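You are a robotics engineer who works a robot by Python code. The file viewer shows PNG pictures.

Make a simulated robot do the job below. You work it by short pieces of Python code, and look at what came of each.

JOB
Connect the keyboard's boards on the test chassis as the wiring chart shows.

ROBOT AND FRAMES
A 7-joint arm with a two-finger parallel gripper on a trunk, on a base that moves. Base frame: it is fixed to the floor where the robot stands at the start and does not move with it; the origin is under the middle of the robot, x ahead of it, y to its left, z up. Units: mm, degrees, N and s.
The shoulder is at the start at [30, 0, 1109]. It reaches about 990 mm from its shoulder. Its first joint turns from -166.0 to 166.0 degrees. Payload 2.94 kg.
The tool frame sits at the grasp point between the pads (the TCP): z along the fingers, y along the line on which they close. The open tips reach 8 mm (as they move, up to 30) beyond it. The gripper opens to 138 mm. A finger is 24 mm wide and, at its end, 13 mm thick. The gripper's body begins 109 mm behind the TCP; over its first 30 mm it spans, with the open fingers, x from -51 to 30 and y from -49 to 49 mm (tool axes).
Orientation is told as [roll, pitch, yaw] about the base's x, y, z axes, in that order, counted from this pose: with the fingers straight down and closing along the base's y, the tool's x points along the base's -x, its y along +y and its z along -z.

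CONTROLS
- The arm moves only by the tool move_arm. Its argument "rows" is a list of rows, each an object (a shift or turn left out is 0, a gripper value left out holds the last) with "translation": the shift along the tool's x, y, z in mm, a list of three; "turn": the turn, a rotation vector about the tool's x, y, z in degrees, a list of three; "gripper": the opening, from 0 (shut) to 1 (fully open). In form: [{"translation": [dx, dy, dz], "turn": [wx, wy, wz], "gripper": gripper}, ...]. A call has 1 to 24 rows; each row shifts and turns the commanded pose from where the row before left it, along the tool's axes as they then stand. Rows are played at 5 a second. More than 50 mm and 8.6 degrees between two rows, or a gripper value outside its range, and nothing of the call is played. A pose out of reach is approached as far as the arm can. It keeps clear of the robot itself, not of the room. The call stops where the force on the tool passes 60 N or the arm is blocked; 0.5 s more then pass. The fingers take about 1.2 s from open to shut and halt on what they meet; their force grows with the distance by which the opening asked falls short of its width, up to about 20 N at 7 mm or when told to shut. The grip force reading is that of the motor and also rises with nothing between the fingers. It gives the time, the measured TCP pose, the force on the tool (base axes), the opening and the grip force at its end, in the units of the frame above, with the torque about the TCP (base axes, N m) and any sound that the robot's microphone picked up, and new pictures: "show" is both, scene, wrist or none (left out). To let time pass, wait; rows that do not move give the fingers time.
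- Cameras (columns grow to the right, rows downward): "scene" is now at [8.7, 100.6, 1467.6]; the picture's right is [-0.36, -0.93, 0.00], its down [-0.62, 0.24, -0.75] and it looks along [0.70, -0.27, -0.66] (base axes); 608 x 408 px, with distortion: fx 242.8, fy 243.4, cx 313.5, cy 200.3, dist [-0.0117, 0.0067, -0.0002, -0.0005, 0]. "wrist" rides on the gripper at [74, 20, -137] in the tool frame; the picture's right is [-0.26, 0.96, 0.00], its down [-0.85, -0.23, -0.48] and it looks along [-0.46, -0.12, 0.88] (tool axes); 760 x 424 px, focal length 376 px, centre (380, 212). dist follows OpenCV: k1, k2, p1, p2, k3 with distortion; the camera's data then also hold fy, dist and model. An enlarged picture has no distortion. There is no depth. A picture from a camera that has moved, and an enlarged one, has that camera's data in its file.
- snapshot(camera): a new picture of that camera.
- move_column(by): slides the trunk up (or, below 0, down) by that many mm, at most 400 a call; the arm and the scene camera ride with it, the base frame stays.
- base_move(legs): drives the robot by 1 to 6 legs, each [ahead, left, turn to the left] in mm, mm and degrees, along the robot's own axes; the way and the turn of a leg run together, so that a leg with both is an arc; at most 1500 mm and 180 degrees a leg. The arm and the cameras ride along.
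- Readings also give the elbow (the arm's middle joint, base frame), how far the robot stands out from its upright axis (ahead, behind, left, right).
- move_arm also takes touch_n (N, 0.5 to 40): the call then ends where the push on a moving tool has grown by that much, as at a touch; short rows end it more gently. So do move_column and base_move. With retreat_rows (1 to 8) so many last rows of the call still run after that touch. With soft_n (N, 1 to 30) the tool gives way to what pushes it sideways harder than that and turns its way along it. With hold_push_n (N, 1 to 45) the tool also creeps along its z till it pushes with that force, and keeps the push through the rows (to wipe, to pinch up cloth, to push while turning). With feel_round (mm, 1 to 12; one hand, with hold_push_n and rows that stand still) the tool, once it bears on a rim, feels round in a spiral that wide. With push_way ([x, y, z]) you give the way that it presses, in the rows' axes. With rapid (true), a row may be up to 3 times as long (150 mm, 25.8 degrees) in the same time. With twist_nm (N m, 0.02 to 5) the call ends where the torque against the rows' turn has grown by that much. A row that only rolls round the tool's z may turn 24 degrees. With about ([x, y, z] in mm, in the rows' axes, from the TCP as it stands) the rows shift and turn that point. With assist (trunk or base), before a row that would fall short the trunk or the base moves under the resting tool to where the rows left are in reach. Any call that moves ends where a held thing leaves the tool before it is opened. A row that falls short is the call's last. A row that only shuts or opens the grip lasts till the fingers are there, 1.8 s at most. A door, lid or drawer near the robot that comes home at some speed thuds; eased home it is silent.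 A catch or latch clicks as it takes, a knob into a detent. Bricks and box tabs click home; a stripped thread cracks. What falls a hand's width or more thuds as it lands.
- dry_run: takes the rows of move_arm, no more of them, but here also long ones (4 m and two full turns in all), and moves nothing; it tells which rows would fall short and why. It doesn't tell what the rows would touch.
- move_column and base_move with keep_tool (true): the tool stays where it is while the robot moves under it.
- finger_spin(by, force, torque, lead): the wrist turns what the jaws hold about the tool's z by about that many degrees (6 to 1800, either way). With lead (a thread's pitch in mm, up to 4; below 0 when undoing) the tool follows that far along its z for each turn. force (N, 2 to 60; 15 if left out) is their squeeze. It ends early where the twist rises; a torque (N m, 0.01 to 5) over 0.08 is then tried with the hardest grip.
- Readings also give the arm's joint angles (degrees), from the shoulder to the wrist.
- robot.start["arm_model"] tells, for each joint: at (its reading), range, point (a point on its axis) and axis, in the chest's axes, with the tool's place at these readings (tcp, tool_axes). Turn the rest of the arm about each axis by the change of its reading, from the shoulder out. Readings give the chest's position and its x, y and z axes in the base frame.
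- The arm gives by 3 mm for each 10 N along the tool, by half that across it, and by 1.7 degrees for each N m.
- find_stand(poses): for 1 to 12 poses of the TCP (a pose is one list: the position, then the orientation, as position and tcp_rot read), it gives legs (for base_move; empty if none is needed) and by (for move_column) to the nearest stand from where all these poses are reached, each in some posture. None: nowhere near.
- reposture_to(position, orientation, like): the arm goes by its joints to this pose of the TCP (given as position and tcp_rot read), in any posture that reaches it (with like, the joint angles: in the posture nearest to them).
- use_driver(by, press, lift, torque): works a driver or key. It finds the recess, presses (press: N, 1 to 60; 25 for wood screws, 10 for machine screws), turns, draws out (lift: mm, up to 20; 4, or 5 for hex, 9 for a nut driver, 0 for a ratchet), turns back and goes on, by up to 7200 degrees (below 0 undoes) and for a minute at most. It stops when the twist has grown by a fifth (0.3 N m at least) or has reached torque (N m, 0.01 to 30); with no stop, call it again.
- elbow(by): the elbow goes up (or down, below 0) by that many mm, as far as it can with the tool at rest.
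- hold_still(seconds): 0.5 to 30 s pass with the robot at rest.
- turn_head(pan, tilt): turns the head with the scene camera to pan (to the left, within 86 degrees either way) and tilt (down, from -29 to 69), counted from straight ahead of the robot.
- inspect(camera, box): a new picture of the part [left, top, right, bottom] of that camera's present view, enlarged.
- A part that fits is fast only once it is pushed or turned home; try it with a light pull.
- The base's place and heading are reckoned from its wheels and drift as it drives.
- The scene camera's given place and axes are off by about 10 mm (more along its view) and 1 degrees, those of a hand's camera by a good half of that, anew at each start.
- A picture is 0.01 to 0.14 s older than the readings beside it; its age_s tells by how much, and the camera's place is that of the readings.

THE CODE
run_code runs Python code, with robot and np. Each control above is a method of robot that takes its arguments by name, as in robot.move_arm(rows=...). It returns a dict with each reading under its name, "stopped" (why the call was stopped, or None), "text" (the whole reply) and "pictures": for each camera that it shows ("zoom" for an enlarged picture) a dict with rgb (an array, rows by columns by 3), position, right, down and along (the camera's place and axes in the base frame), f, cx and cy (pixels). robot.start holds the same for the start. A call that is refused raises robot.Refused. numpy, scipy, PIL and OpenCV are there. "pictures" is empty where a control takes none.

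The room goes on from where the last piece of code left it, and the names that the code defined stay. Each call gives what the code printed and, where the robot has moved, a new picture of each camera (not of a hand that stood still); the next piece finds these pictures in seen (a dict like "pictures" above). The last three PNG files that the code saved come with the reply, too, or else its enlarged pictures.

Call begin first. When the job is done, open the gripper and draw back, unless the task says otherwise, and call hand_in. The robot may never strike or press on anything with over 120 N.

Request:
begin()

```text
The code runs in /workdir/runs/start0.
time_s: 0.0
position: [338.3, -317.5, 1168.3]
tcp_rot: [0.0, 0.0, -0.1]
force: [0.3, -0.3, -0.1]
moment: [-0.01, -0.02, 0.02]
finger_gap: 138.4
finger_force: 0.1
joint angles: [67.5, 9.9, 25.1, 89.4, -4.2, 81.6, -42.0]
elbow: [78.4, -79.8, 1461.4]
trunk travel left (down, up): [-329.0, 125.0]
robot x, y, heading: [-0.1, 0.3, 0.2]
stands out: [389.0, 283.0, 283.0, 410.0]
chest position: [0.5, 0.0, 1109.1]
chest axes: [[1.0, 0.0, 0.0], [0.0, 1.0, 0.0], [0.0, 0.0, 1.0]]
head pan, tilt: [-21.2, 41.6]
at 0 s; pictures: scene, wrist
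```

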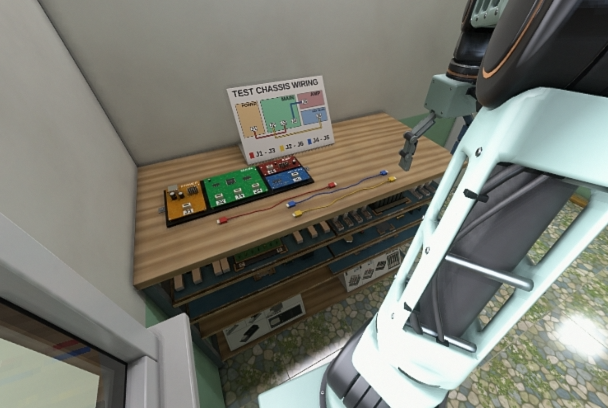

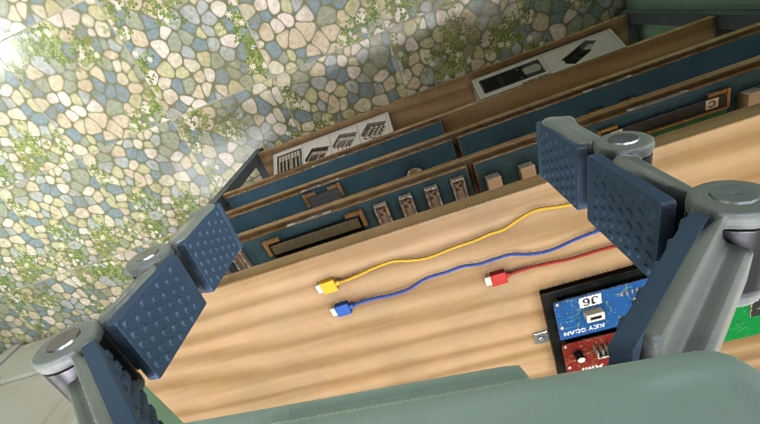

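```python
print(robot.start.keys())
print(robot.start['arm_model'])
for k,v in robot.start['pictures'].items():
    print(k,{a:(b if a!='rgb' else b.shape) for a,b in v.items()})
r=robot.inspect(camera='scene',box=[220,68,345,168])
print(r['text'])
r=robot.inspect(camera='scene',box=[155,145,325,235])
r=robot.inspect(camera='scene',box=[205,155,405,235])
```

```text
dict_keys(['stopped', 'text', 'time_s', 'position', 'tcp_rot', 'force', 'moment', 'finger_gap', 'finger_force', 'joint angles', 'elbow', 'trunk travel left (down, up)', 'robot x, y, heading', 'stands out', 'chest position', 'chest axes', 'head pan, tilt', 'pictures', 'arm_model'])
{'at': [67.48, 9.94, 25.14, 89.38, -4.25, 81.62, -42.05], 'range': [[-164.0, 164.0], [-84.0, 118.0], [-147.0, 147.0], [2.0, 147.0], [-164.0, 164.0], [-115.0, 115.0], [-172.0, 172.0]], 'point': [[30.0, 0.0, -140.0], [30.0, 0.0, 0.0], [37.1, -17.2, 106.4], [78.9, -80.0, 349.3], [163.2, -159.4, 366.7], [338.0, -317.1, 332.0], [338.0, -317.1, 262.0]], 'axis': [[0.0, 0.0, -1.0], [0.9237, 0.383, 0.0], [0.0661, -0.1594, 0.985], [0.676, 0.7333, 0.0733], [0.7346, -0.6627, -0.1456], [0.6698, 0.7425, 0.0], [0.0001, 0.0, -1.0]], 'slides': [False, False, False, False, False, False, False], 'tcp': [338.0, -317.1, 60.0], 'tool_axes': [[-1.0, 0.0001, -0.0001], [0.0001, 1.0, 0.0], [0.0001, 0.0, -1.0]]}
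scene {'position': array([   8.7,  100.6, 1467.6]), 'right': array([-0.3619, -0.9322,  0.    ]), 'down': array([-0.6192,  0.2404, -0.7475]), 'along': array([ 0.6969, -0.2706, -0.6642]), 'f': 242.8, 'cx': 313.5, 'cy': 200.3, 'fy': 243.4, 'dist': array([-0.0117,  0.0067, -0.0002, -0.0005,  0.    ]), 'model': 'radial', 'age_s': 0.049, 'rgb': (408, 608, 3)}
wrist {'position': array([ 264.5, -296.6, 1306.4]), 'right': array([ 0.2613,  0.9652, -0.0012]), 'down': array([ 0.8491, -0.2293,  0.4759]), 'along': array([ 0.459 , -0.1254, -0.8796]), 'f': 375.8, 'cx': 380.0, 'cy': 212.0, 'age_s': 0.029, 'rgb': (424, 760, 3)}
4.09 times; it has an f, cx and cy of its own
at 0 s; pictures: 002_zoom.png, 003_zoom.png, 004_zoom.png
```

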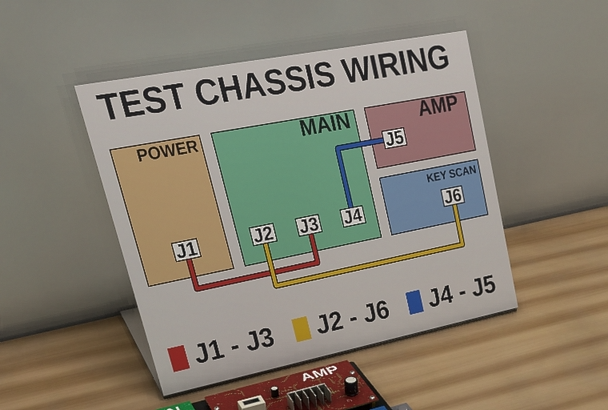

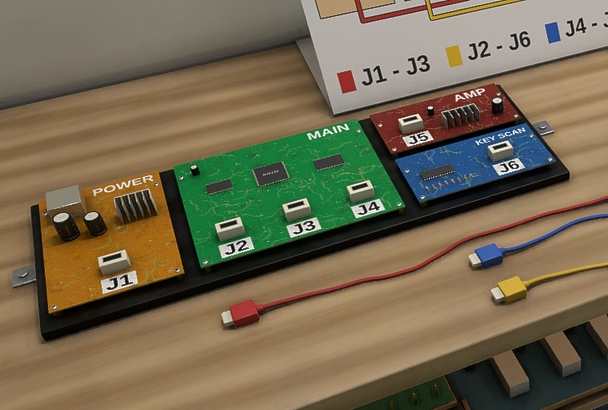

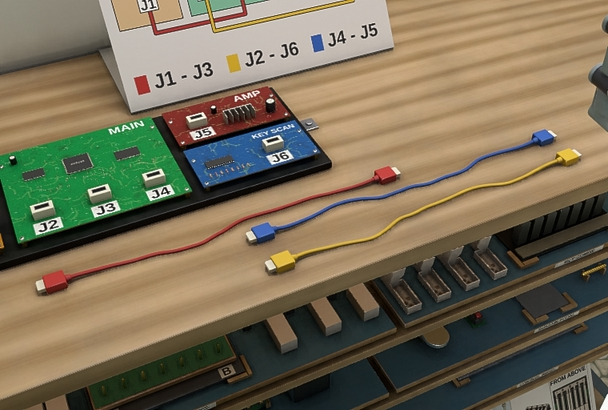

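```python
import cv2, json
from scipy.spatial.transform import Rotation as Rot
from PIL import Image
np.set_printoptions(precision=2,suppress=True,linewidth=160)
R0=np.diag([-1.,1,-1])
def R_of(rpy): return Rot.from_euler('xyz',rpy,degrees=True).as_matrix()@R0
def rpy_of(R): return Rot.from_matrix(R@R0.T).as_euler('xyz',degrees=True)
def ray(p,u,v):
    fy=p.get('fy',p['f'])
    if 'dist' in p and p['dist'] is not None:
        K=np.array([[p['f'],0,p['cx']],[0,fy,p['cy']],[0,0,1.]])
        x,y=cv2.undistortPoints(np.array([[[u,v]]],float),K,np.array(p['dist']))[0,0]
    else:
        x=(u-p['cx'])/p['f']; y=(v-p['cy'])/fy
    d=np.array(p['along'])+x*np.array(p['right'])+y*np.array(p['down'])
    return np.array(p['position'],float),d/np.linalg.norm(d)
def onz(p,u,v,z):
    o,d=ray(p,u,v); return o+d*(z-o[2])/d[2]
def proj(p,X):
    d=np.array(X,float)-p['position']
    x=d@p['right']/(d@p['along']); y=d@p['down']/(d@p['along'])
    if 'dist' in p and p['dist'] is not None:
        k=p['dist']; r2=x*x+y*y; s=1+k[0]*r2+k[1]*r2*r2
        x,y=x*s+2*k[2]*x*y+k[3]*(r2+2*x*x), y*s+k[2]*(r2+2*y*y)+2*k[3]*x*y
    return np.array([p['cx']+p['f']*x,p['cy']+p.get('fy',p['f'])*y])
def tri(rays):
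    A=np.zeros((3,3));b=np.zeros(3)
    for o,d in rays:
        M=np.eye(3)-np.outer(d,d);A+=M;b+=M@o
    X=np.linalg.solve(A,b)
    return X,[np.linalg.norm(np.cross(X-o,d)) for o,d in rays]
S0=robot.start['pictures']['scene'];W0=robot.start['pictures']['wrist']
for a,b in [((392,179),(327,287)),((384,173),(342,309)),((331,185),(497,278))]:
    print(tri([ray(S0,*a),ray(W0,*b)]))
r=robot.inspect(camera='wrist',box=[295,260,395,330])
r=robot.inspect(camera='wrist',box=[470,255,630,375])
r=robot.inspect(camera='scene',box=[205,175,275,228])
```

```text
(array([ 575.56, -446.52,  915.26]), [np.float64(14.184403888019677), np.float64(14.184403888019654)])
(array([ 621.92, -441.45,  912.02]), [np.float64(14.424963280506324), np.float64(14.424963280506393)])
(array([ 636.4 , -221.7 ,  900.93]), [np.float64(16.396295845178575), np.float64(16.396295845178248)])
at 0 s; pictures: 005_zoom.png, 006_zoom.png, 007_zoom.png
```

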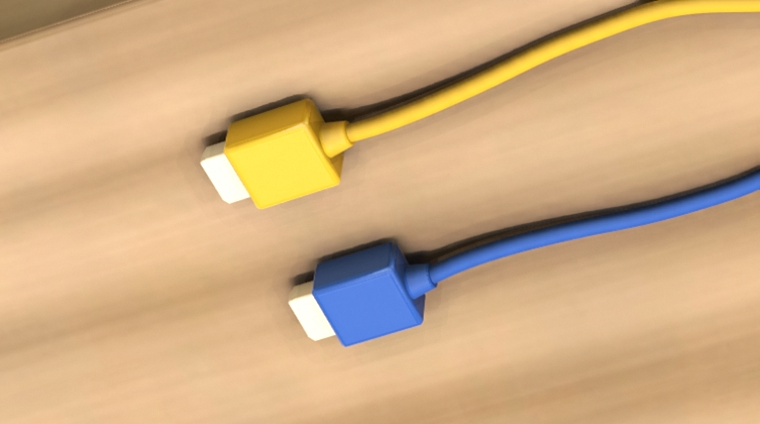

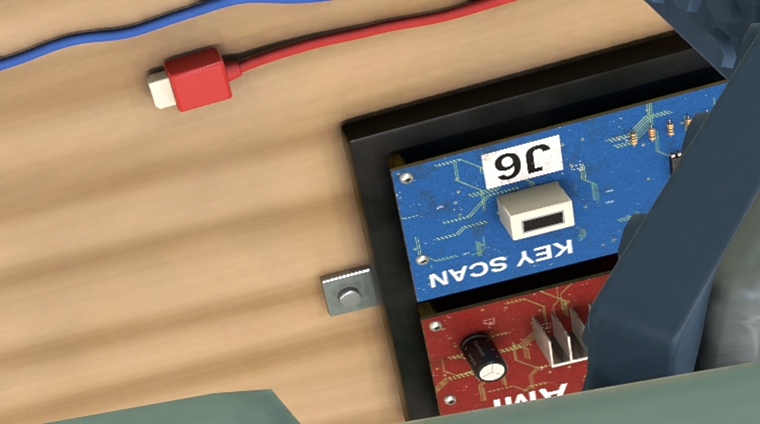

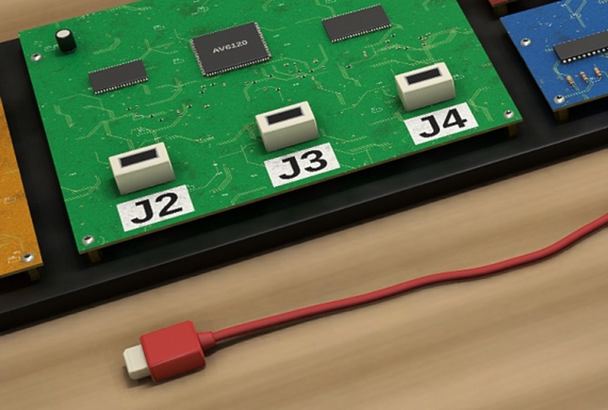

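```python
for n,uv in dict(J1=(187,218),J2=(219,208),J3=(238,203),J4=(255,198),J5=(270,179),J6=(295,187)).items():
    print(n,onz(S0,*uv,930))
for n,uv in dict(r1=(222,221),r2=(331,185),b1=(291,204),b2=(384,173),y1=(297,213),y2=(392,179),tl=(135,287),tr=(440,175),bl=(137,165),br=(385,112),chl=(247,165),chr=(334,143)).items():
    print(n,onz(S0,*uv,900))
r=robot.inspect(camera='scene',box=[385,60,495,180])
r=robot.turn_head(pan=0,tilt=45)
print(r['text'])
```

```text
J1 [637.51 275.31 930.  ]
J2 [648.19 178.93 930.  ]
J3 [650.3  118.28 930.  ]
J4 [654.96  61.17 930.  ]
J5 [741.28 -11.28 930.  ]
J6 [662.69 -82.85 930.  ]
r1 [617.48 179.79 900.  ]
r2 [ 661.39 -223.95  900.  ]
b1 [614.49 -51.11 900.  ]
b2 [ 655.46 -455.66  900.  ]
y1 [564.98 -56.56 900.  ]
y2 [ 609.72 -462.13  900.  ]
tl [460.97 407.25 900.  ]
tr [ 562.68 -657.5   900.  ]
bl [1082.53  483.06  900.  ]
br [1187.82 -815.43  900.  ]
chl [913.56  49.51 900.  ]
chr [ 953.13 -371.54  900.  ]
time_s: 1.2
position: [338.3, -317.5, 1168.3]
tcp_rot: [0.0, 0.0, -0.1]
force: [0.0, 0.3, -0.5]
moment: [-0.03, -0.01, 0.0]
finger_gap: 138.4
finger_force: 0.2
joint angles: [67.5, 9.9, 25.1, 89.4, -4.2, 81.6, -42.0]
elbow: [78.4, -79.8, 1461.4]
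trunk travel left (down, up): [-329.0, 125.0]
robot x, y, heading: [-0.1, 0.3, 0.2]
stands out: [389.0, 283.0, 283.0, 410.0]
chest position: [0.5, 0.0, 1109.1]
chest axes: [[1.0, 0.0, 0.0], [0.0, 1.0, 0.0], [0.0, 0.0, 1.0]]
head pan, tilt: [-0.1, 44.9]
at 1 s; pictures: scene, wrist, 008_zoom.png
```

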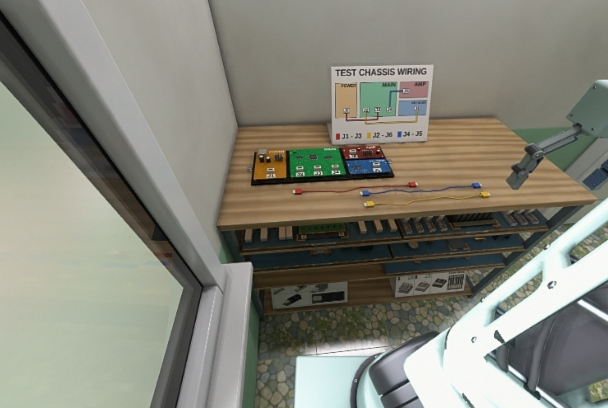

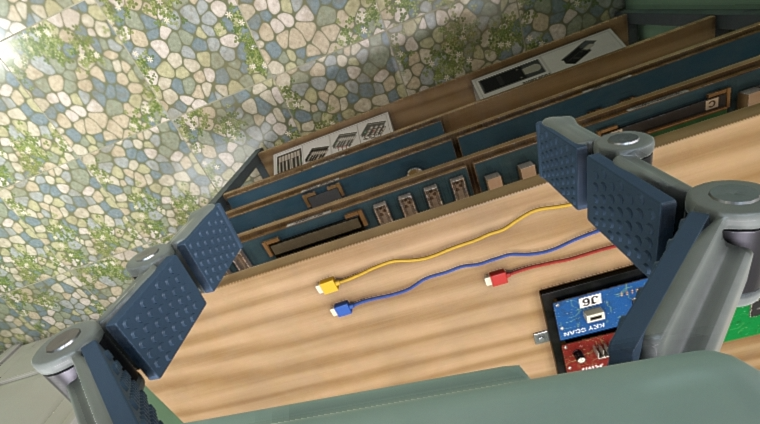

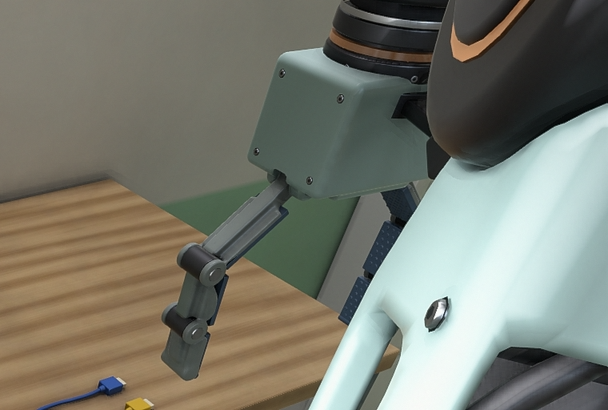

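```python
last=r
def st():
    global last
    last=robot.move_arm(rows=[{}]); return last
def pose(r=None):
    r=r or last
    return np.array(r['position'],float),R_of(r['tcp_rot'])
def mkrows(p0,Ra,p1,Rb,step=40,ang=7,grip=None,nmin=1):
    p0=np.array(p0,float);p1=np.array(p1,float)
    rv=Rot.from_matrix(Ra.T@Rb).as_rotvec()
    n=max(nmin,int(np.ceil(np.linalg.norm(p1-p0)/step)),int(np.ceil(np.degrees(np.linalg.norm(rv))/ang)))
    rows=[];R=Ra.copy();dR=Rot.from_rotvec(rv/n).as_matrix()
    for i in range(n):
        row={'translation':[float(x) for x in R.T@((p1-p0)/n)],'turn':[float(x) for x in np.degrees(rv/n)]}
        if grip is not None: row['gripper']=float(grip)
        rows.append(row);R=R@dR
    return rows
def brief(r):
    print('t',r['time_s'],'pos',r['position'],'rot',r['tcp_rot'],'F',r['force'],'M',r['moment'],'gap',r['finger_gap'],r['finger_force'],'stop',r['stopped'])
    print('   q',r['joint angles'],'elbow',r['elbow'],'chest',r['chest position'])
def goto(p,R=None,step=40,ang=7,grip=None,quiet=False,**kw):
    global last
    p0,Ra=pose()
    if R is None: R=Ra
    R=np.array(R,float)
    if R.shape==(3,): R=R_of(R)
    rows=mkrows(p0,Ra,p,R,step,ang,grip)
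    for i in range(0,len(rows),24):
        last=robot.move_arm(rows=rows[i:i+24],**kw)
        if last['stopped']: break
    if not quiet: brief(last)
    return last
def dry(p,R,frm=None):
    p0,Ra=frm or pose()
    R=np.array(R,float)
    if R.shape==(3,): R=R_of(R)
    rows=mkrows(p0,Ra,p,R,100,15)
    d=robot.dry_run(rows=rows); print(d['text']); return d
shots={}
def snap(name,cam='wrist'):
    r=robot.snapshot(camera=cam)
    p=r['pictures'][cam]; p['tcp']=pose()[0]; p['R']=pose()[1]
    shots[name]=p; return p
def zoom(name,box,cam='wrist'):
    r=robot.inspect(camera=cam,box=[int(round(b)) for b in box])
    p=r['pictures']['zoom']; p['tcp']=pose()[0]; p['R']=pose()[1]
    shots[name]=p; return p
def save(p,fn): Image.fromarray(p['rgb'] if isinstance(p,dict) else p).save(fn)
st()
dry([600,-100,1080],[0,0,0])
goto([600,-100,1080],[0,0,0])
p=snap('a1')
print({a:b for a,b in p.items() if a!='rgb'})
```

```text
every row is in reach
t 3.8 pos [597.0, -99.8, 1081.1] rot [0.0, 0.3, -0.1] F [0.3, -0.5, -0.4] M [0.05, -0.01, 0.0] gap 138.4 0.1 stop None
   q [27.9, 36.7, 31.2, 67.5, -18.5, 80.7, 1.2] elbow [246.6, -97.5, 1378.8] chest [0.1, -0.1, 1108.8]
{'position': array([ 524.6,  -79.4, 1217.9]), 'right': array([ 0.26,  0.96, -0.  ]), 'down': array([ 0.85, -0.23,  0.47]), 'along': array([ 0.46, -0.13, -0.88]), 'f': 375.8, 'cx': 380.0, 'cy': 212.0, 'age_s': 0.043, 'tcp': array([ 597. ,  -99.8, 1081.1]), 'R': array([[-1.  ,  0.  , -0.01],
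       [ 0.  ,  1.  ,  0.  ],
       [ 0.01, -0.  , -1.  ]])}
at 4 s; pictures: scene, wrist
```

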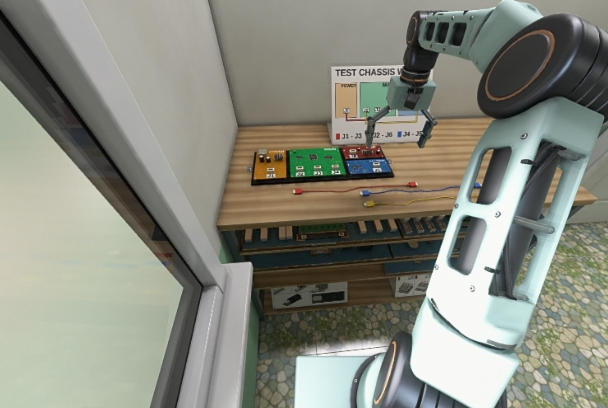

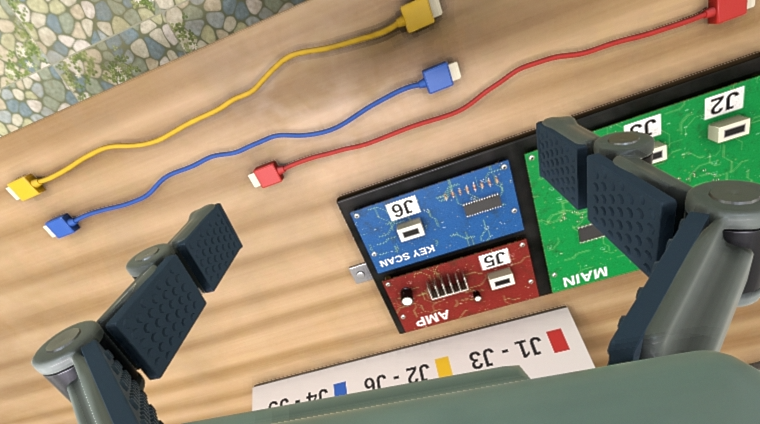

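```python
def settle(t=0.5):
    global last
    last=robot.hold_still(seconds=t); return last
brief(settle())
snap('c0')
poses=[([620,-50,1040],[0,0,0]),([620,60,1040],[0,0,0]),([620,170,1040],[0,0,0]),([680,150,1040],[0,15,25]),([660,40,1040],[0,15,45]),([600,30,1040],[0,-25,0]),([640,-60,1040],[15,0,-35]),([640,-200,1040],[0,10,0])]
for i,(p,o) in enumerate(poses):
    goto(p,o,quiet=True); brief(settle()); snap('c%d'%(i+1))
    if last['stopped']: break
im=np.vstack([np.hstack([shots['c%d'%(2*j+i+1)]['rgb'] for i in range(2)]) for j in range(4)])
save(im,'m.png')
```

```text
t 4.3 pos [596.9, -99.8, 1081.0] rot [0.0, 0.0, 0.0] F [-1.3, 0.4, -1.0] M [0.02, -0.03, 0.0] gap 138.4 0.0 stop None
   q [28.2, 36.5, 31.3, 67.9, -18.3, 80.3, 1.1] elbow [246.4, -98.7, 1380.5] chest [0.5, 0.0, 1108.8]
t 5.6 pos [623.8, -48.8, 1040.7] rot [0.0, 0.0, 0.0] F [0.0, 0.2, -0.1] M [0.02, 0.03, 0.0] gap 138.4 0.2 stop None
   q [21.7, 40.9, 30.2, 67.3, -19.8, 76.8, 6.9] elbow [278.9, -77.8, 1361.4] chest [0.5, 0.0, 1108.8]
t 7.2 pos [617.1, 58.5, 1039.0] rot [0.0, 0.0, 0.0] F [-0.1, -0.4, 0.3] M [0.02, 0.02, -0.04] gap 138.4 0.0 stop None
   q [11.4, 40.1, 30.0, 68.8, -19.4, 75.9, 17.3] elbow [282.0, -32.6, 1363.2] chest [0.5, 0.0, 1108.8]
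t 8.8 pos [620.9, 169.8, 1040.4] rot [0.0, 0.0, 0.0] F [-0.6, -1.4, -0.7] M [-0.04, -0.03, 0.02] gap 138.4 0.2 stop None
   q [-0.4, 45.0, 31.0, 60.3, -21.7, 79.9, 27.4] elbow [305.9, 22.5, 1340.4] chest [0.5, 0.0, 1108.6]
t 10.5 pos [653.5, 158.7, 1040.4] rot [-0.7, 8.6, 14.6] F [1.2, -0.4, 0.3] M [0.0, 0.0, -0.02] gap 138.4 0.0 stop None
   q [-11.5, 68.5, 28.8, 12.3, -27.4, 109.4, 2.8] elbow [366.7, 85.9, 1217.2] chest [0.2, 0.3, 1109.5]
t 12.9 pos [661.4, 40.9, 1040.8] rot [0.0, 15.1, 45.1] F [0.2, 0.3, 0.9] M [0.01, 0.0, -0.02] gap 138.4 0.1 stop None
   q [-4.3, 67.7, 26.3, 14.9, -33.5, 111.2, -36.4] elbow [374.7, 44.6, 1219.5] chest [0.2, 0.3, 1109.5]
t 15.7 pos [599.6, 29.8, 1037.4] rot [0.1, -25.2, 0.0] F [0.1, 0.0, -0.5] M [0.01, 0.0, 0.02] gap 138.4 0.1 stop None
   q [19.6, 19.2, 27.9, 105.0, -19.6, 33.9, 19.0] elbow [175.9, -32.7, 1439.1] chest [0.2, -1.2, 1109.3]
t 18.0 pos [638.0, -60.3, 1040.1] rot [15.0, 0.2, -35.2] F [0.3, -0.1, -0.8] M [0.01, -0.03, 0.03] gap 138.4 0.1 stop None
   q [26.5, 37.7, 24.4, 72.6, -1.5, 65.4, 28.0] elbow [254.4, -97.8, 1376.3] chest [0.2, -1.2, 1109.3]
t 20.4 pos [640.5, -196.7, 1040.9] rot [-0.2, 9.6, -0.1] F [0.2, 0.2, -0.2] M [0.03, 0.0, 0.0] gap 138.4 0.0 stop None
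   q [17.8, 70.4, 17.4, 7.4, -19.7, 111.7, -16.2] elbow [362.4, -95.2, 1202.0] chest [0.7, -1.0, 1110.8]
at 20 s; pictures: scene, wrist, m.png
```

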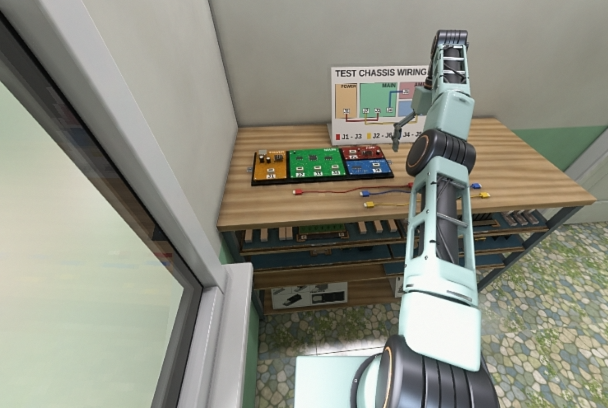

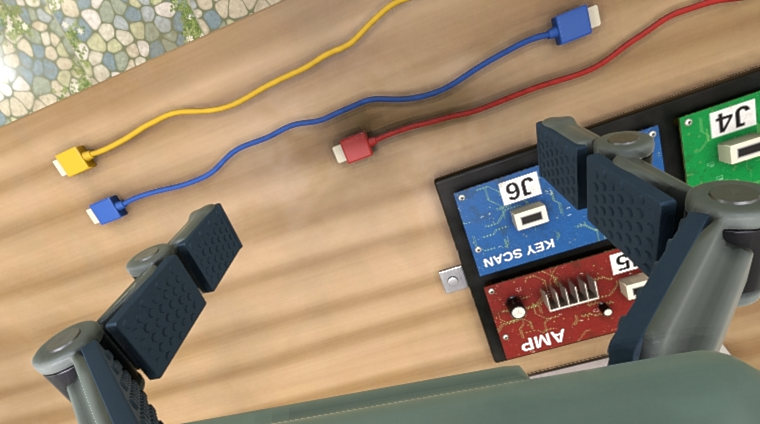

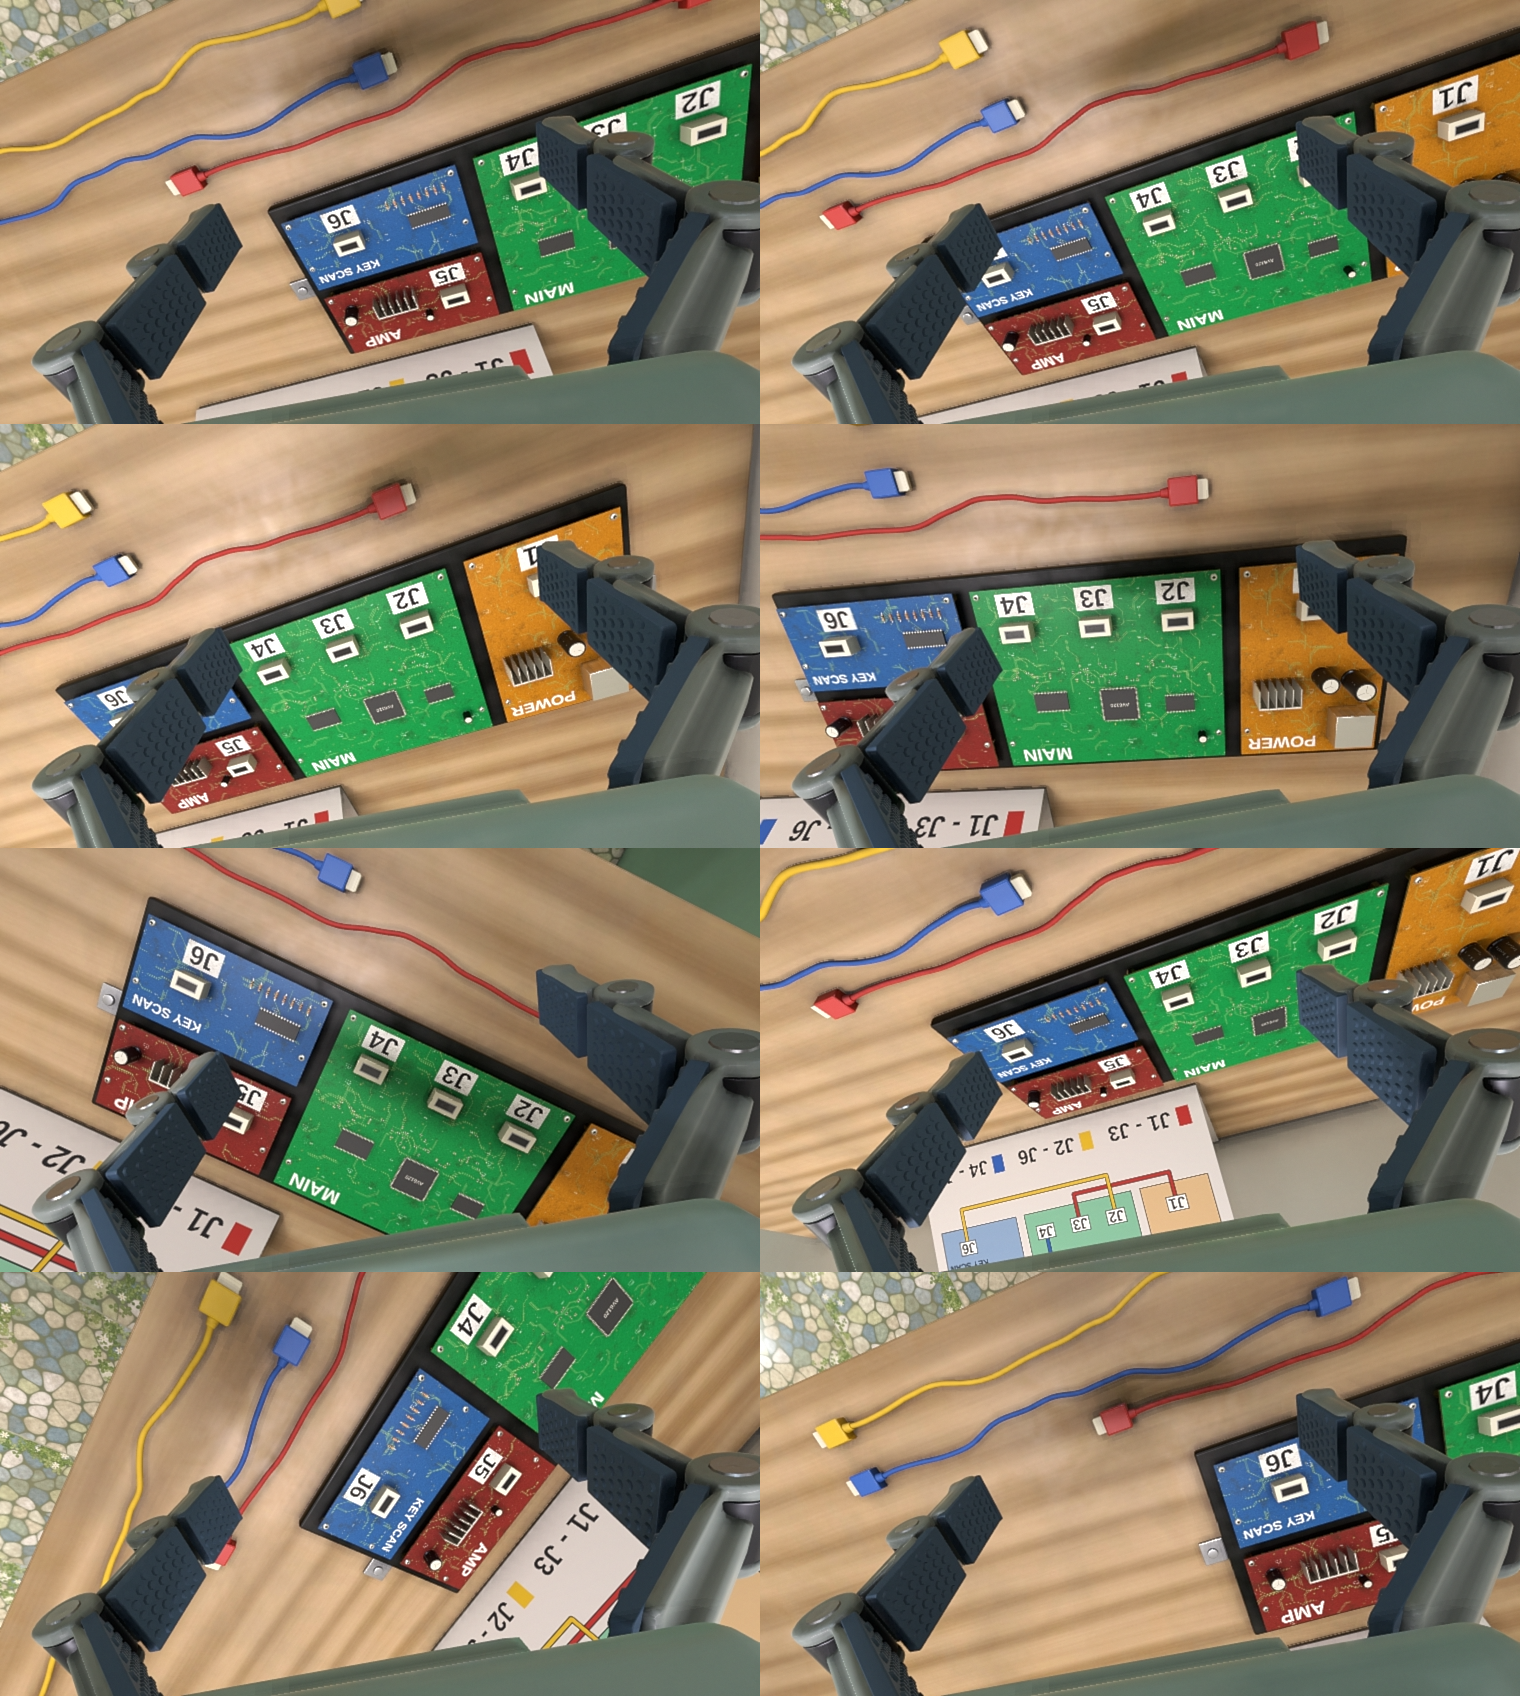

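```python
from scipy.optimize import least_squares
from scipy.sparse import lil_matrix
names=['c%d'%i for i in range(9)]
for n in names[:3]:
    p=shots[n]; Rc=np.array([p['right'],p['down'],p['along']]).T
    print(p['R'].T@(p['position']-p['tcp']), np.round(p['R'].T@Rc,4).tolist())
gmask=np.full((424,760),255,np.uint8)
cv2.fillPoly(gmask,[np.array([(25,340),(120,255),(215,195),(250,245),(170,385),(170,424),(60,424)]),np.array([(530,115),(575,108),(660,130),(760,178),(760,424),(150,424),(330,385),(520,358),(600,355),(635,280),(530,180)])],0)
sift=cv2.SIFT_create(nfeatures=4000,contrastThreshold=0.02)
def feats(p,mask=gmask):
    g=cv2.cvtColor(p['rgb'],cv2.COLOR_RGB2GRAY)
    g2=cv2.resize(g,None,fx=2,fy=2,interpolation=cv2.INTER_CUBIC)
    k,d=sift.detectAndCompute(g2,cv2.resize(mask,None,fx=2,fy=2,interpolation=cv2.INTER_NEAREST))
    uv=(np.array([x.pt for x in k])-0.25+0.5)/2-0.5
    return uv,d
F={n:feats(shots[n]) for n in names}
bf=cv2.BFMatcher()
def build_tracks(names):
    par={}
    def find(a):
        while par.setdefault(a,a)!=a: a=par[a]
        return a
    for i,a in enumerate(names):
        for b in names[i+1:]:
            ms=bf.knnMatch(F[a][1],F[b][1],k=2)
            for m,m2 in ms:
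                if m.distance<0.7*m2.distance:
                    X,e=tri([ray(shots[a],*F[a][0][m.queryIdx]),ray(shots[b],*F[b][0][m.trainIdx])])
                    if e[0]<4 and 870<X[2]<990 and 550<X[0]<900:
                        par[find((a,m.queryIdx))]=find((b,m.trainIdx))
    tr={}
    for k in list(par): tr.setdefault(find(k),[]).append(k)
    return [t for t in tr.values() if len(t)>=3 and len(set(x[0] for x in t))==len(t)]
tracks=build_tracks(names)
print(len(tracks),{n:sum(any(x[0]==n for x in t) for t in tracks) for n in names})
```

```text
[  72.8   19.2 -138.1] [[-0.2617, -0.8489, -0.4592], [0.9651, -0.2309, -0.123], [-0.0016, -0.4754, 0.8798]]
[  74.4   20.5 -137.7] [[-0.2607, -0.8492, -0.4592], [0.9654, -0.2288, -0.1249], [0.001, -0.4759, 0.8795]]
[  73.7   20.3 -136.3] [[-0.2603, -0.8485, -0.4607], [0.9655, -0.2295, -0.1229], [-0.0015, -0.4768, 0.879]]
752 {'c0': 373, 'c1': 490, 'c2': 447, 'c3': 250, 'c4': 256, 'c5': 326, 'c6': 266, 'c7': 382, 'c8': 176}
at 20 s; pictures: none, as the robot has not moved
```

```python
r=robot.snapshot(camera='wrist'); print(r.keys(), r['text']); print(r['pictures']['wrist']['position'],shots['c8']['position'])
def Rc_of(p):
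    M=np.array([p['right'],p['down'],p['along']]).T
    U,_,Vt=np.linalg.svd(M); return U@Vt
def BA(names,tracks,fitf=True,sp=0.7,sr=0.1):
    ni=len(names); idx={n:i for i,n in enumerate(names)}
    X0=np.array([tri([ray(shots[n],*F[n][0][k]) for n,k in t])[0] for t in tracks])
    oi=np.array([idx[n] for t in tracks for n,k in t]); oj=np.array([j for j,t in enumerate(tracks) for _ in t]); ouv=np.array([F[n][0][k] for t in tracks for n,k in t])
    C0=np.array([shots[n]['position'] for n in names]); RC=np.array([Rc_of(shots[n]) for n in names])
    def cams(x):
        he=x[:6]; d=x[8:8+6*ni].reshape(ni,6)
        C=C0+RC@he[:3]+d[:,:3]
        R=Rot.from_rotvec(np.radians(d[:,3:])).as_matrix()@RC@Rot.from_rotvec(np.radians(he[3:])).as_matrix()
        return C,R,d
    def res(x):
        C,R,d=cams(x); X=x[8+6*ni:].reshape(-1,3)
        q=np.einsum('nji,nj->ni',R[oi],X[oj]-C[oi])
        xy=q[:,:2]/q[:,2:]; r2=(xy**2).sum(1,keepdims=True)
        uv=(375.8+x[6])*xy*(1+x[7]*r2)+[379.5,211.5]
        e=(uv-ouv)/0.3
        n=np.linalg.norm(e,axis=1,keepdims=True)+1e-9
        e=e*np.sqrt(2*np.log1p(n*n/2))/n
        return np.r_[e.ravel(),(d/[sp,sp,sp,sr,sr,sr]).ravel(),x[:3]/6,x[3:6]/0.7,x[6]/(3 if fitf else 0.01),x[7]/(0.02 if fitf else 1e-5)]
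    x0=np.r_[np.zeros(8+6*ni),X0.ravel()]
    m=len(res(x0)); Sp=lil_matrix((m,len(x0)),dtype=int)
    no=len(oi)
    for a in range(2):
        rr=2*np.arange(no)+a
        for c in range(8): Sp[rr,c]=1
        for c in range(6): Sp[rr,8+6*oi+c]=1
        for c in range(3): Sp[rr,8+6*ni+3*oj+c]=1
    for c in range(6*ni): Sp[2*no+c,8+c]=1
    for c in range(8): Sp[2*no+6*ni+c,c]=1
    # Gauss-Newton with sparse finite differences
    from scipy.optimize._numdiff import approx_derivative, group_columns
    import scipy.sparse as sps, scipy.sparse.linalg as spl
    Sp=Sp.tocsr(); g=group_columns(Sp); x=x0.copy(); lam=1e-4
    for it in range(60):
        f0=res(x); J=approx_derivative(res,x,sparsity=(Sp,g),abs_step=1e-5,method='2-point')
        H=(J.T@J).tocsc()
        for k in range(8):
            dx=spl.spsolve(H+lam*sps.diags(H.diagonal()+1e-6).tocsc(),-J.T@f0)
            if (res(x+dx)**2).sum()<(f0**2).sum(): x=x+dx; lam=max(lam/10,1e-10); break
            lam*=10
        if (f0**2).sum()-(res(x)**2).sum()<1e-2: break
    C,R,d=cams(x)
    print('it',it,'cost',(res(x)**2).sum(),'nobs',no,'he',x[:6],'df',x[6],'k1',x[7]); print(d)
    return x,C,R
xb,Cb,Rb=BA(names,tracks)
xb2,Cb2,Rb2=BA(names,tracks,False)
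```

```text
dict_keys(['stopped', 'text', 'taken', 'pictures']) taken
[ 591.5 -175.8 1188.9] [ 591.5 -175.8 1188.9]
it 30 cost 2458.826023513684 nobs 2966 he [ 1.23  8.41  0.12  0.04  0.17 -0.04] df -0.1445638796173182 k1 0.00021596227141172693
[[ 0.19  0.19 -0.11 -0.11  0.   -0.02]
 [-0.54 -0.6  -0.41  0.05 -0.03 -0.07]
 [ 0.34 -0.34  1.06 -0.05  0.04 -0.09]
 [-0.08  0.43  0.16  0.07 -0.1  -0.  ]
 [ 0.35  0.14 -0.05 -0.01  0.01 -0.02]
 [ 0.11  0.04 -0.83 -0.03  0.02  0.03]
 [-0.45 -0.63  0.33  0.02  0.08  0.03]
 [ 0.45  0.53  0.08  0.   -0.04  0.05]
 [-0.35  0.26 -0.22  0.02 -0.01  0.11]]
it 59 cost 2304.672443041214 nobs 2966 he [ 1.22  8.38  0.01  0.02  0.17 -0.04] df -4.310583940066995e-05 k1 5.9320640141639576e-08
[[ 0.17  0.2  -0.11 -0.11  0.   -0.02]
 [-0.53 -0.58 -0.41  0.05 -0.03 -0.07]
 [ 0.34 -0.33  1.06 -0.05  0.04 -0.1 ]
 [-0.08  0.44  0.17  0.07 -0.1   0.  ]
 [ 0.36  0.13 -0.04 -0.    0.01 -0.01]
 [ 0.12  0.03 -0.83 -0.03  0.01  0.03]
 [-0.45 -0.64  0.34  0.03  0.08  0.03]
 [ 0.45  0.52  0.06  0.   -0.04  0.05]
 [-0.35  0.26 -0.24  0.01 -0.01  0.11]]
at 20 s; pictures: none, as the robot has not moved
```

```python
HE=xb2[:6].copy()
def setcam(p,C,R):
    q=dict(p); q['position']=np.array(C); q['right'],q['down'],q['along']=R.T.copy(); 
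    if not q.get('half'): q['cx']=p['cx']-0.5; q['cy']=p['cy']-0.5; q['half']=True
    return q
def corr(p):
    R=Rc_of(p); return setcam(p,p['position']+R@HE[:3],R@Rot.from_rotvec(np.radians(HE[3:])).as_matrix())
cal={n:setcam(shots[n],Cb2[i],Rb2[i]) for i,n in enumerate(names)}
MX=[];MD=[];MI=[]
for t in tracks:
    X,e=tri([ray(cal[n],*F[n][0][k]) for n,k in t])
    if max(e)<0.5:
        MX.append(X)
        for n,k in t: MD.append(F[n][1][k]); MI.append(len(MX)-1)
MX=np.array(MX);MD=np.array(MD);MI=np.array(MI)
print(len(MX)); h=np.histogram(MX[:,2],bins=np.arange(880,960,1)); print([(b,c) for c,b in zip(*h) if c])
def ortho(p,z,x0,x1,y0,y1,s=3):
    # top view: up = +x, left = +y
    xs=np.arange(x1,x0,-1/s); ys=np.arange(y1,y0,-1/s)
    Y,X=np.meshgrid(ys,xs); P=np.stack([X,Y,np.full_like(X,z)],-1)-p['position']
    w=P@p['along']; u=p['cx']+p['f']*(P@p['right'])/w; v=p['cy']+p.get('fy',p['f'])*(P@p['down'])/w
    u[w<=0]=-10
    return cv2.remap(p['rgb'],u.astype(np.float32),v.astype(np.float32),cv2.INTER_CUBIC)
for n,ob in dict(J1=[('c2',(1463-760,127)),('c6',(1491-760,899-848))],J2=[('c1',(707,131)),('c3',(416,627-424)),('c4',(1178-760,622-424)),('c5',(517,1139-848))],J3=[('c2',(1236-760,201)),('c3',(342,651-424)),('c5',(444,1105-848))],J4=[('c1',(530,188)),('c2',(1158-760,224)),('c5',(370,1072-848))],J5=[('c1',(455,299)),('c2',(1107-760,327)),('c7',(509,1479-1272))],J6=[('c1',(348,246)),('c5',(186,986-848)),('c8',(1291-760,1490-1272))]).items():
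    print(n,tri([ray(cal[a],*uv) for a,uv in ob]))
for n,ob in dict(rL=[('c2',(1303-760,41)),('c3',(392,500-424))],rR=[('c1',(186,183)),('c8',(1116-760,1420-1272))],bL=[('c1',(372,71)),('c2',(1003-760,115))],yL=[('c2',(962-760,50)),('c7',(219,1304-1272))],bR=[('c0',(62,226)),('c8',(866-760,1482-1272))],yR=[('c0',(22,187)),('c8',(832-760,1434-1272))]).items():
    print(n,tri([ray(cal[a],*uv) for a,uv in ob]))
```

```text
621
[(np.int64(883), np.int64(1)), (np.int64(884), np.int64(3)), (np.int64(885), np.int64(2)), (np.int64(886), np.int64(1)), (np.int64(887), np.int64(5)), (np.int64(888), np.int64(4)), (np.int64(889), np.int64(3)), (np.int64(893), np.int64(1)), (np.int64(896), np.int64(1)), (np.int64(898), np.int64(1)), (np.int64(899), np.int64(5)), (np.int64(900), np.int64(40)), (np.int64(901), np.int64(361)), (np.int64(902), np.int64(125)), (np.int64(903), np.int64(21)), (np.int64(904), np.int64(9)), (np.int64(905), np.int64(3)), (np.int64(906), np.int64(2)), (np.int64(907), np.int64(4)), (np.int64(908), np.int64(1)), (np.int64(909), np.int64(1)), (np.int64(911), np.int64(3)), (np.int64(912), np.int64(4)), (np.int64(913), np.int64(10)), (np.int64(914), np.int64(6)), (np.int64(915), np.int64(3)), (np.int64(917), np.int64(1))]
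J1 (array([684.41, 284.52, 914.03]), [np.float64(0.6972780998243155), np.float64(0.6972780998243463)])
J2 (array([695.9 , 182.17, 911.85]), [np.float64(0.4841267492883168), np.float64(0.5528653022969583), np.float64(0.7849294696616258), np.float64(0.3675369697922244)])
J3 (array([702.01, 117.37, 912.21]), [np.float64(0.504242652127382), np.float64(0.37677968406510415), np.float64(0.2390650234788651)])
J4 (array([708.63,  53.15, 911.05]), [np.float64(0.4689435951707283), np.float64(1.2987184692717382), np.float64(1.010758270078641)])
J5 (array([803.47, -22.08, 914.85]), [np.float64(1.0892131536075382), np.float64(0.5164327272689416), np.float64(0.9397714917052999)])
J6 (array([ 723.1 , -101.25,  912.78]), [np.float64(0.7435575819253017), np.float64(0.7182614282512871), np.float64(0.3940903563979783)])
rL (array([601.43, 186.59, 884.72]), [np.float64(0.6169293158193251), np.float64(0.6169293158190139)])
rR (array([ 639.54, -220.84,  890.58]), [np.float64(0.05895474422148415), np.float64(0.05895474422172804)])
bL (array([595.26, -45.32, 881.74]), [np.float64(0.029291959577608016), np.float64(0.029291959577474862)])
yL (array([543.05, -53.94, 882.21]), [np.float64(0.653902348329762), np.float64(0.653902348329889)])
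bR (array([ 637.66, -452.15,  885.91]), [np.float64(1.080639891834714), np.float64(1.0806398918348477)])
yR (array([ 590.31, -464.84,  881.66]), [np.float64(0.053246547291103924), np.float64(0.05324654729086614)])
at 20 s; pictures: none, as the robot has not moved
```

```python
def localize(p,zr=None,mask=None,verbose=True):
    uv,d=feats(p,gmask if mask is None else mask)
    c=corr(p)
    P=MX-c['position']; w=P@c['along']
    pr=np.stack([c['cx']+c['f']*(P@c['right'])/w,c['cy']+c['f']*(P@c['down'])/w],1)
    ms=bf.knnMatch(d,MD,k=3); I=[];J=[]
    for mm in ms:
        for m in mm:
            j=MI[m.trainIdx]
            if m.distance<260 and w[j]>0 and np.linalg.norm(pr[j]-uv[m.queryIdx])<7:
                I.append(m.queryIdx);J.append(j);break
    if len(I)<12:
        if verbose: print('localize: few',len(I))
        return c,np.zeros(6)
    U=uv[I];X=MX[J];R_=Rc_of(c);C_=c['position']
    def f(x):
        R=Rot.from_rotvec(np.radians(x[3:])).as_matrix()@R_; q=(X-C_-x[:3])@R
        return (c['f']*q[:,:2]/q[:,2:]+[c['cx'],c['cy']]-U)
    x=np.zeros(6); wt=np.ones(len(I))
    for s in [4,2,1,0.6,0.5,0.5]:
        e=np.linalg.norm(f(x),axis=1); wt=1/np.sqrt(1+(e/s)**2)**2
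        x=least_squares(lambda x:np.r_[(f(x)*wt[:,None]).ravel()/0.4,x[:3]/0.7,x[3:]/0.1],x).x
    e=np.linalg.norm(f(x),axis=1)
    if verbose: print('localize n',len(I),'inl',(e<0.8).sum(),'d',x)
    return setcam(c,C_+x[:3],Rot.from_rotvec(np.radians(x[3:])).as_matrix()@R_),x
def look(name,loc=True):
    p=snap(name); cal[name]=localize(p)[0] if loc else corr(p); return cal[name]
def zlook(name,base,X,half=40):
    u,v=proj(cal[base],X); hh=half*424/760
    u=np.clip(u,half,760-half); v=np.clip(v,hh,424-hh)
    z=zoom(name,[u-half,v-hh,u+half,v+hh])
    # carry the base picture's correction over to the enlarged one
    A=Rc_of(cal[base])@Rc_of(shots[base]).T
    cal[name]=setcam(z,cal[base]['position'],A@Rc_of(z)); return cal[name]
SK=dict(J1=[684.4,284.5,913],J2=[695.9,182.2,913],J3=[702,117.4,913],J4=[708.6,53.2,913],J5=[803.5,-22.1,913],J6=[723.1,-101.3,913])
goto([690,100,975],[0,0,5.6],quiet=True);brief(settle())
look('d1')
for j in ['J4','J3','J2']:
    z=zlook('d1'+j,'d1',SK[j],63)
print({a:b for a,b in shots['d1J2'].items() if a!='rgb'}); print({a:b for a,b in shots['d1'].items() if a!='rgb'})
```

```text
t 23.3 pos [690.0, 96.7, 977.5] rot [0.0, 0.2, 5.4] F [0.5, -0.1, -0.2] M [-0.01, 0.01, 0.03] gap 138.4 0.0 stop None
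   q [0.5, 57.5, 23.3, 45.3, -19.8, 80.3, 10.7] elbow [351.6, 8.7, 1278.1] chest [-0.9, -0.2, 1109.3]
localize n 255 inl 194 d [ 0.08  0.24  0.29  0.07 -0.05 -0.02]
{'position': array([ 614.2,  109.7, 1115. ]), 'right': array([ 0.17,  0.99, -0.  ]), 'down': array([ 0.87, -0.15,  0.47]), 'along': array([ 0.47, -0.08, -0.88]), 'f': 2244.3, 'cx': -503.8, 'cy': 686.8, 'age_s': 0.04, 'tcp': array([690. ,  96.7, 977.5]), 'R': array([[-1.  , -0.09, -0.  ],
       [-0.09,  1.  , -0.  ],
       [ 0.  ,  0.  , -1.  ]])}
{'position': array([ 614.2,  109.7, 1115. ]), 'right': array([ 0.17,  0.99, -0.  ]), 'down': array([ 0.87, -0.15,  0.47]), 'along': array([ 0.47, -0.08, -0.88]), 'f': 375.8, 'cx': 380.0, 'cy': 212.0, 'age_s': 0.04, 'tcp': array([690. ,  96.7, 977.5]), 'R': array([[-1.  , -0.09, -0.  ],
       [-0.09,  1.  , -0.  ],
       [ 0.  ,  0.  , -1.  ]])}
at 23 s; pictures: scene, wrist, 047_zoom.png, 048_zoom.png, 049_zoom.png
```

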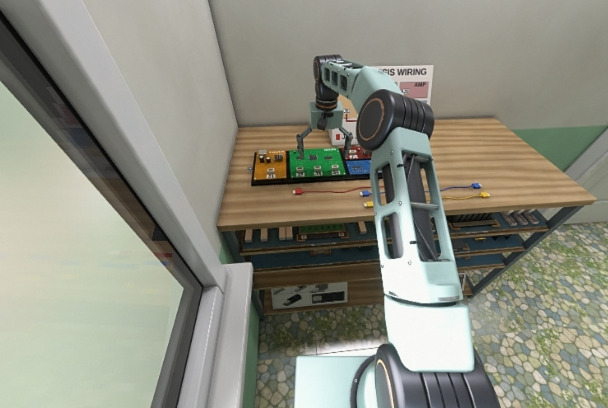

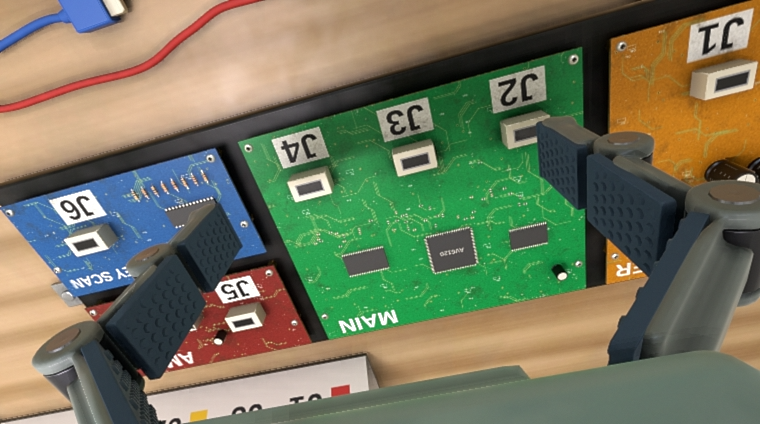

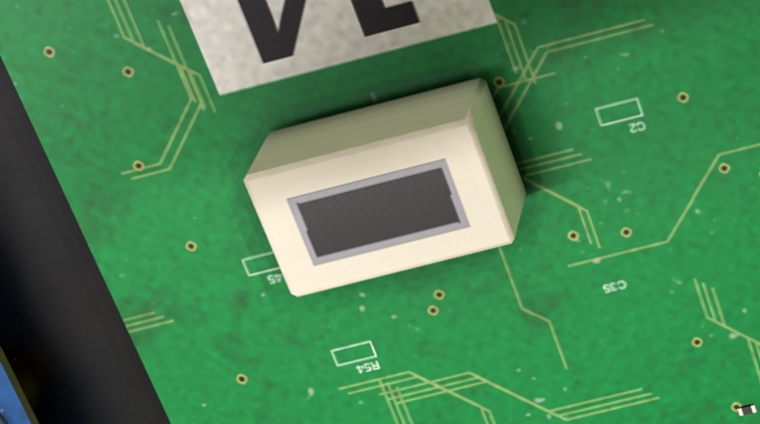

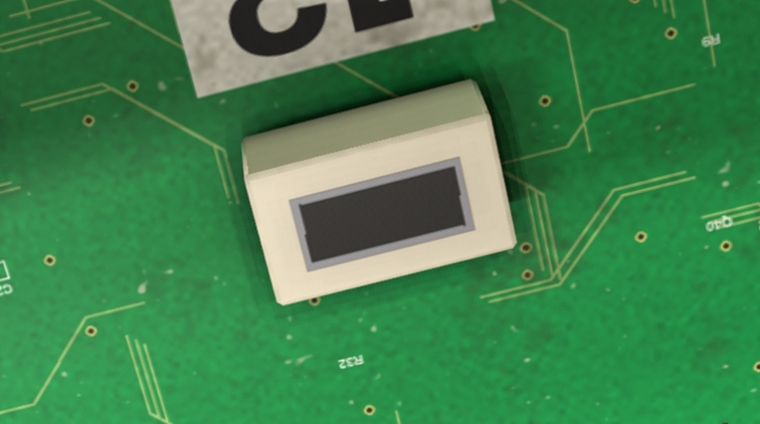

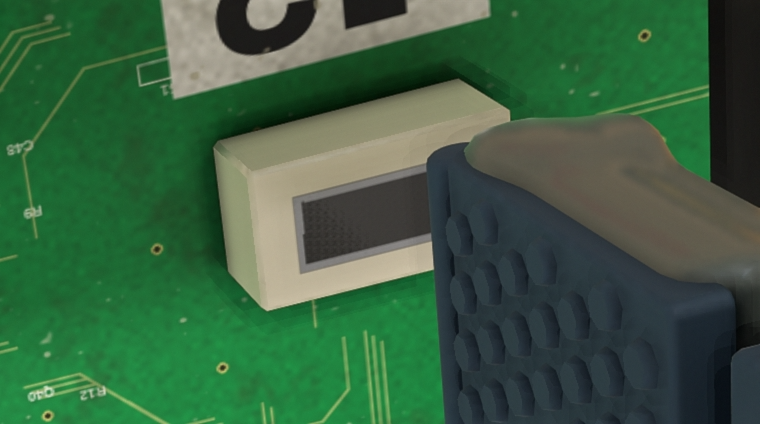

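```python
def visible(c,X,m=25):
    u,v=proj(c,X)
    if not(m<u<760-m and m<v<424-m): return False
    return gmask[int(v)-15:int(v)+15,int(u)-22:int(u)+22].min()>0
sobs={j:[] for j in SK}
def socks(base):
    for j in SK:
        if visible(cal[base],SK[j]):
            zlook(base+j,base,SK[j],63); sobs[j].append(base+j)
socks('d1')
for i,(p,o) in enumerate([([690,235,985],[0,-8,5.6]),([640,260,985],[0,-25,5.6]),([640,150,985],[0,-25,5.6]),([700,-10,985],[0,-15,5.6]),([720,-80,985],[0,-10,5.6]),([650,-80,985],[0,-30,5.6])]):
    goto(p,o,quiet=True);brief(settle())
    if last['stopped']: break
    look('e%d'%i); socks('e%d'%i)
print(sobs)
rows=[]
for j in SK:
    ims=[ortho(cal[n],913,SK[j][0]-12,SK[j][0]+12,SK[j][1]-16,SK[j][1]+16,8) for n in sobs[j]][:6]
    ims+= [np.zeros_like(ims[0])]*(6-len(ims)); rows.append(np.hstack(ims))
save(np.vstack(rows),'m.png')
```

```text
t 25.0 pos [688.7, 234.3, 983.6] rot [-0.2, -8.3, 5.6] F [0.1, -0.5, 0.8] M [0.03, -0.02, 0.0] gap 138.4 0.1 stop None
   q [-11.0, 56.0, 23.7, 47.8, -23.4, 71.7, 24.0] elbow [338.0, 73.5, 1284.9] chest [-0.9, -0.2, 1109.6]
localize n 115 inl 80 d [-0.11 -0.22  0.93 -0.11  0.04  0.01]
t 26.5 pos [641.4, 261.5, 985.0] rot [0.4, -25.1, 5.2] F [0.1, -0.5, 1.1] M [0.0, 0.01, -0.01] gap 138.4 0.0 stop None
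   q [-14.4, 36.9, 18.0, 85.3, -31.3, 39.1, 42.5] elbow [263.2, 69.7, 1377.2] chest [-0.9, -0.2, 1109.6]
localize n 51 inl 31 d [-0.4  -0.24 -0.28  0.    0.   -0.03]
t 28.0 pos [640.2, 151.8, 984.6] rot [-0.1, -24.8, 6.0] F [0.8, 0.3, 0.0] M [-0.01, 0.0, -0.02] gap 138.4 0.2 stop None
   q [-1.0, 31.3, 19.9, 95.3, -27.4, 32.8, 30.3] elbow [244.4, 12.8, 1400.6] chest [-0.9, -0.2, 1109.6]
localize n 162 inl 111 d [-0.65 -0.13  0.59 -0.04 -0.06 -0.06]
t 29.9 pos [701.3, -9.3, 983.2] rot [0.2, -14.7, 5.5] F [-0.1, -0.6, -0.8] M [0.04, 0.02, -0.05] gap 138.4 0.1 stop None
   q [16.5, 44.5, 25.7, 71.2, -20.2, 53.6, 4.7] elbow [294.6, -63.5, 1344.4] chest [-0.7, -0.2, 1109.6]
localize n 305 inl 233 d [-1.09 -0.26 -0.25 -0.02 -0.02 -0.06]
t 31.2 pos [720.3, -82.7, 986.0] rot [-0.3, -10.3, 5.8] F [0.3, 0.9, -0.2] M [-0.01, -0.03, -0.03] gap 138.4 0.1 stop None
   q [18.7, 52.5, 24.7, 54.6, -19.6, 66.0, -4.1] elbow [320.4, -86.0, 1303.8] chest [-0.9, -0.2, 1109.6]
localize n 231 inl 172 d [-0.32  0.52  0.51 -0.01 -0.04  0.04]
t 32.7 pos [648.7, -80.6, 986.3] rot [-0.2, -29.8, 5.6] F [-0.1, -0.5, 0.4] M [-0.01, 0.0, 0.01] gap 138.4 0.0 stop None
   q [34.1, 30.9, 30.4, 100.6, -17.4, 23.8, -2.6] elbow [213.9, -102.9, 1404.8] chest [0.9, -0.1, 1111.0]
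localize n 201 inl 124 d [-0.49  0.32 -0.3   0.01  0.   -0.02]
{'J1': ['d1J1', 'e0J1', 'e1J1'], 'J2': ['e0J2', 'e1J2', 'e2J2', 'e3J2'], 'J3': ['d1J3', 'e0J3', 'e2J3', 'e3J3', 'e5J3'], 'J4': ['d1J4', 'e0J4', 'e1J4', 'e3J4', 'e4J4'], 'J5': ['d1J5', 'e3J5', 'e4J5', 'e5J5'], 'J6': ['d1J6', 'e2J6', 'e3J6', 'e4J6', 'e5J6']}
at 33 s; pictures: scene, wrist, m.png
```

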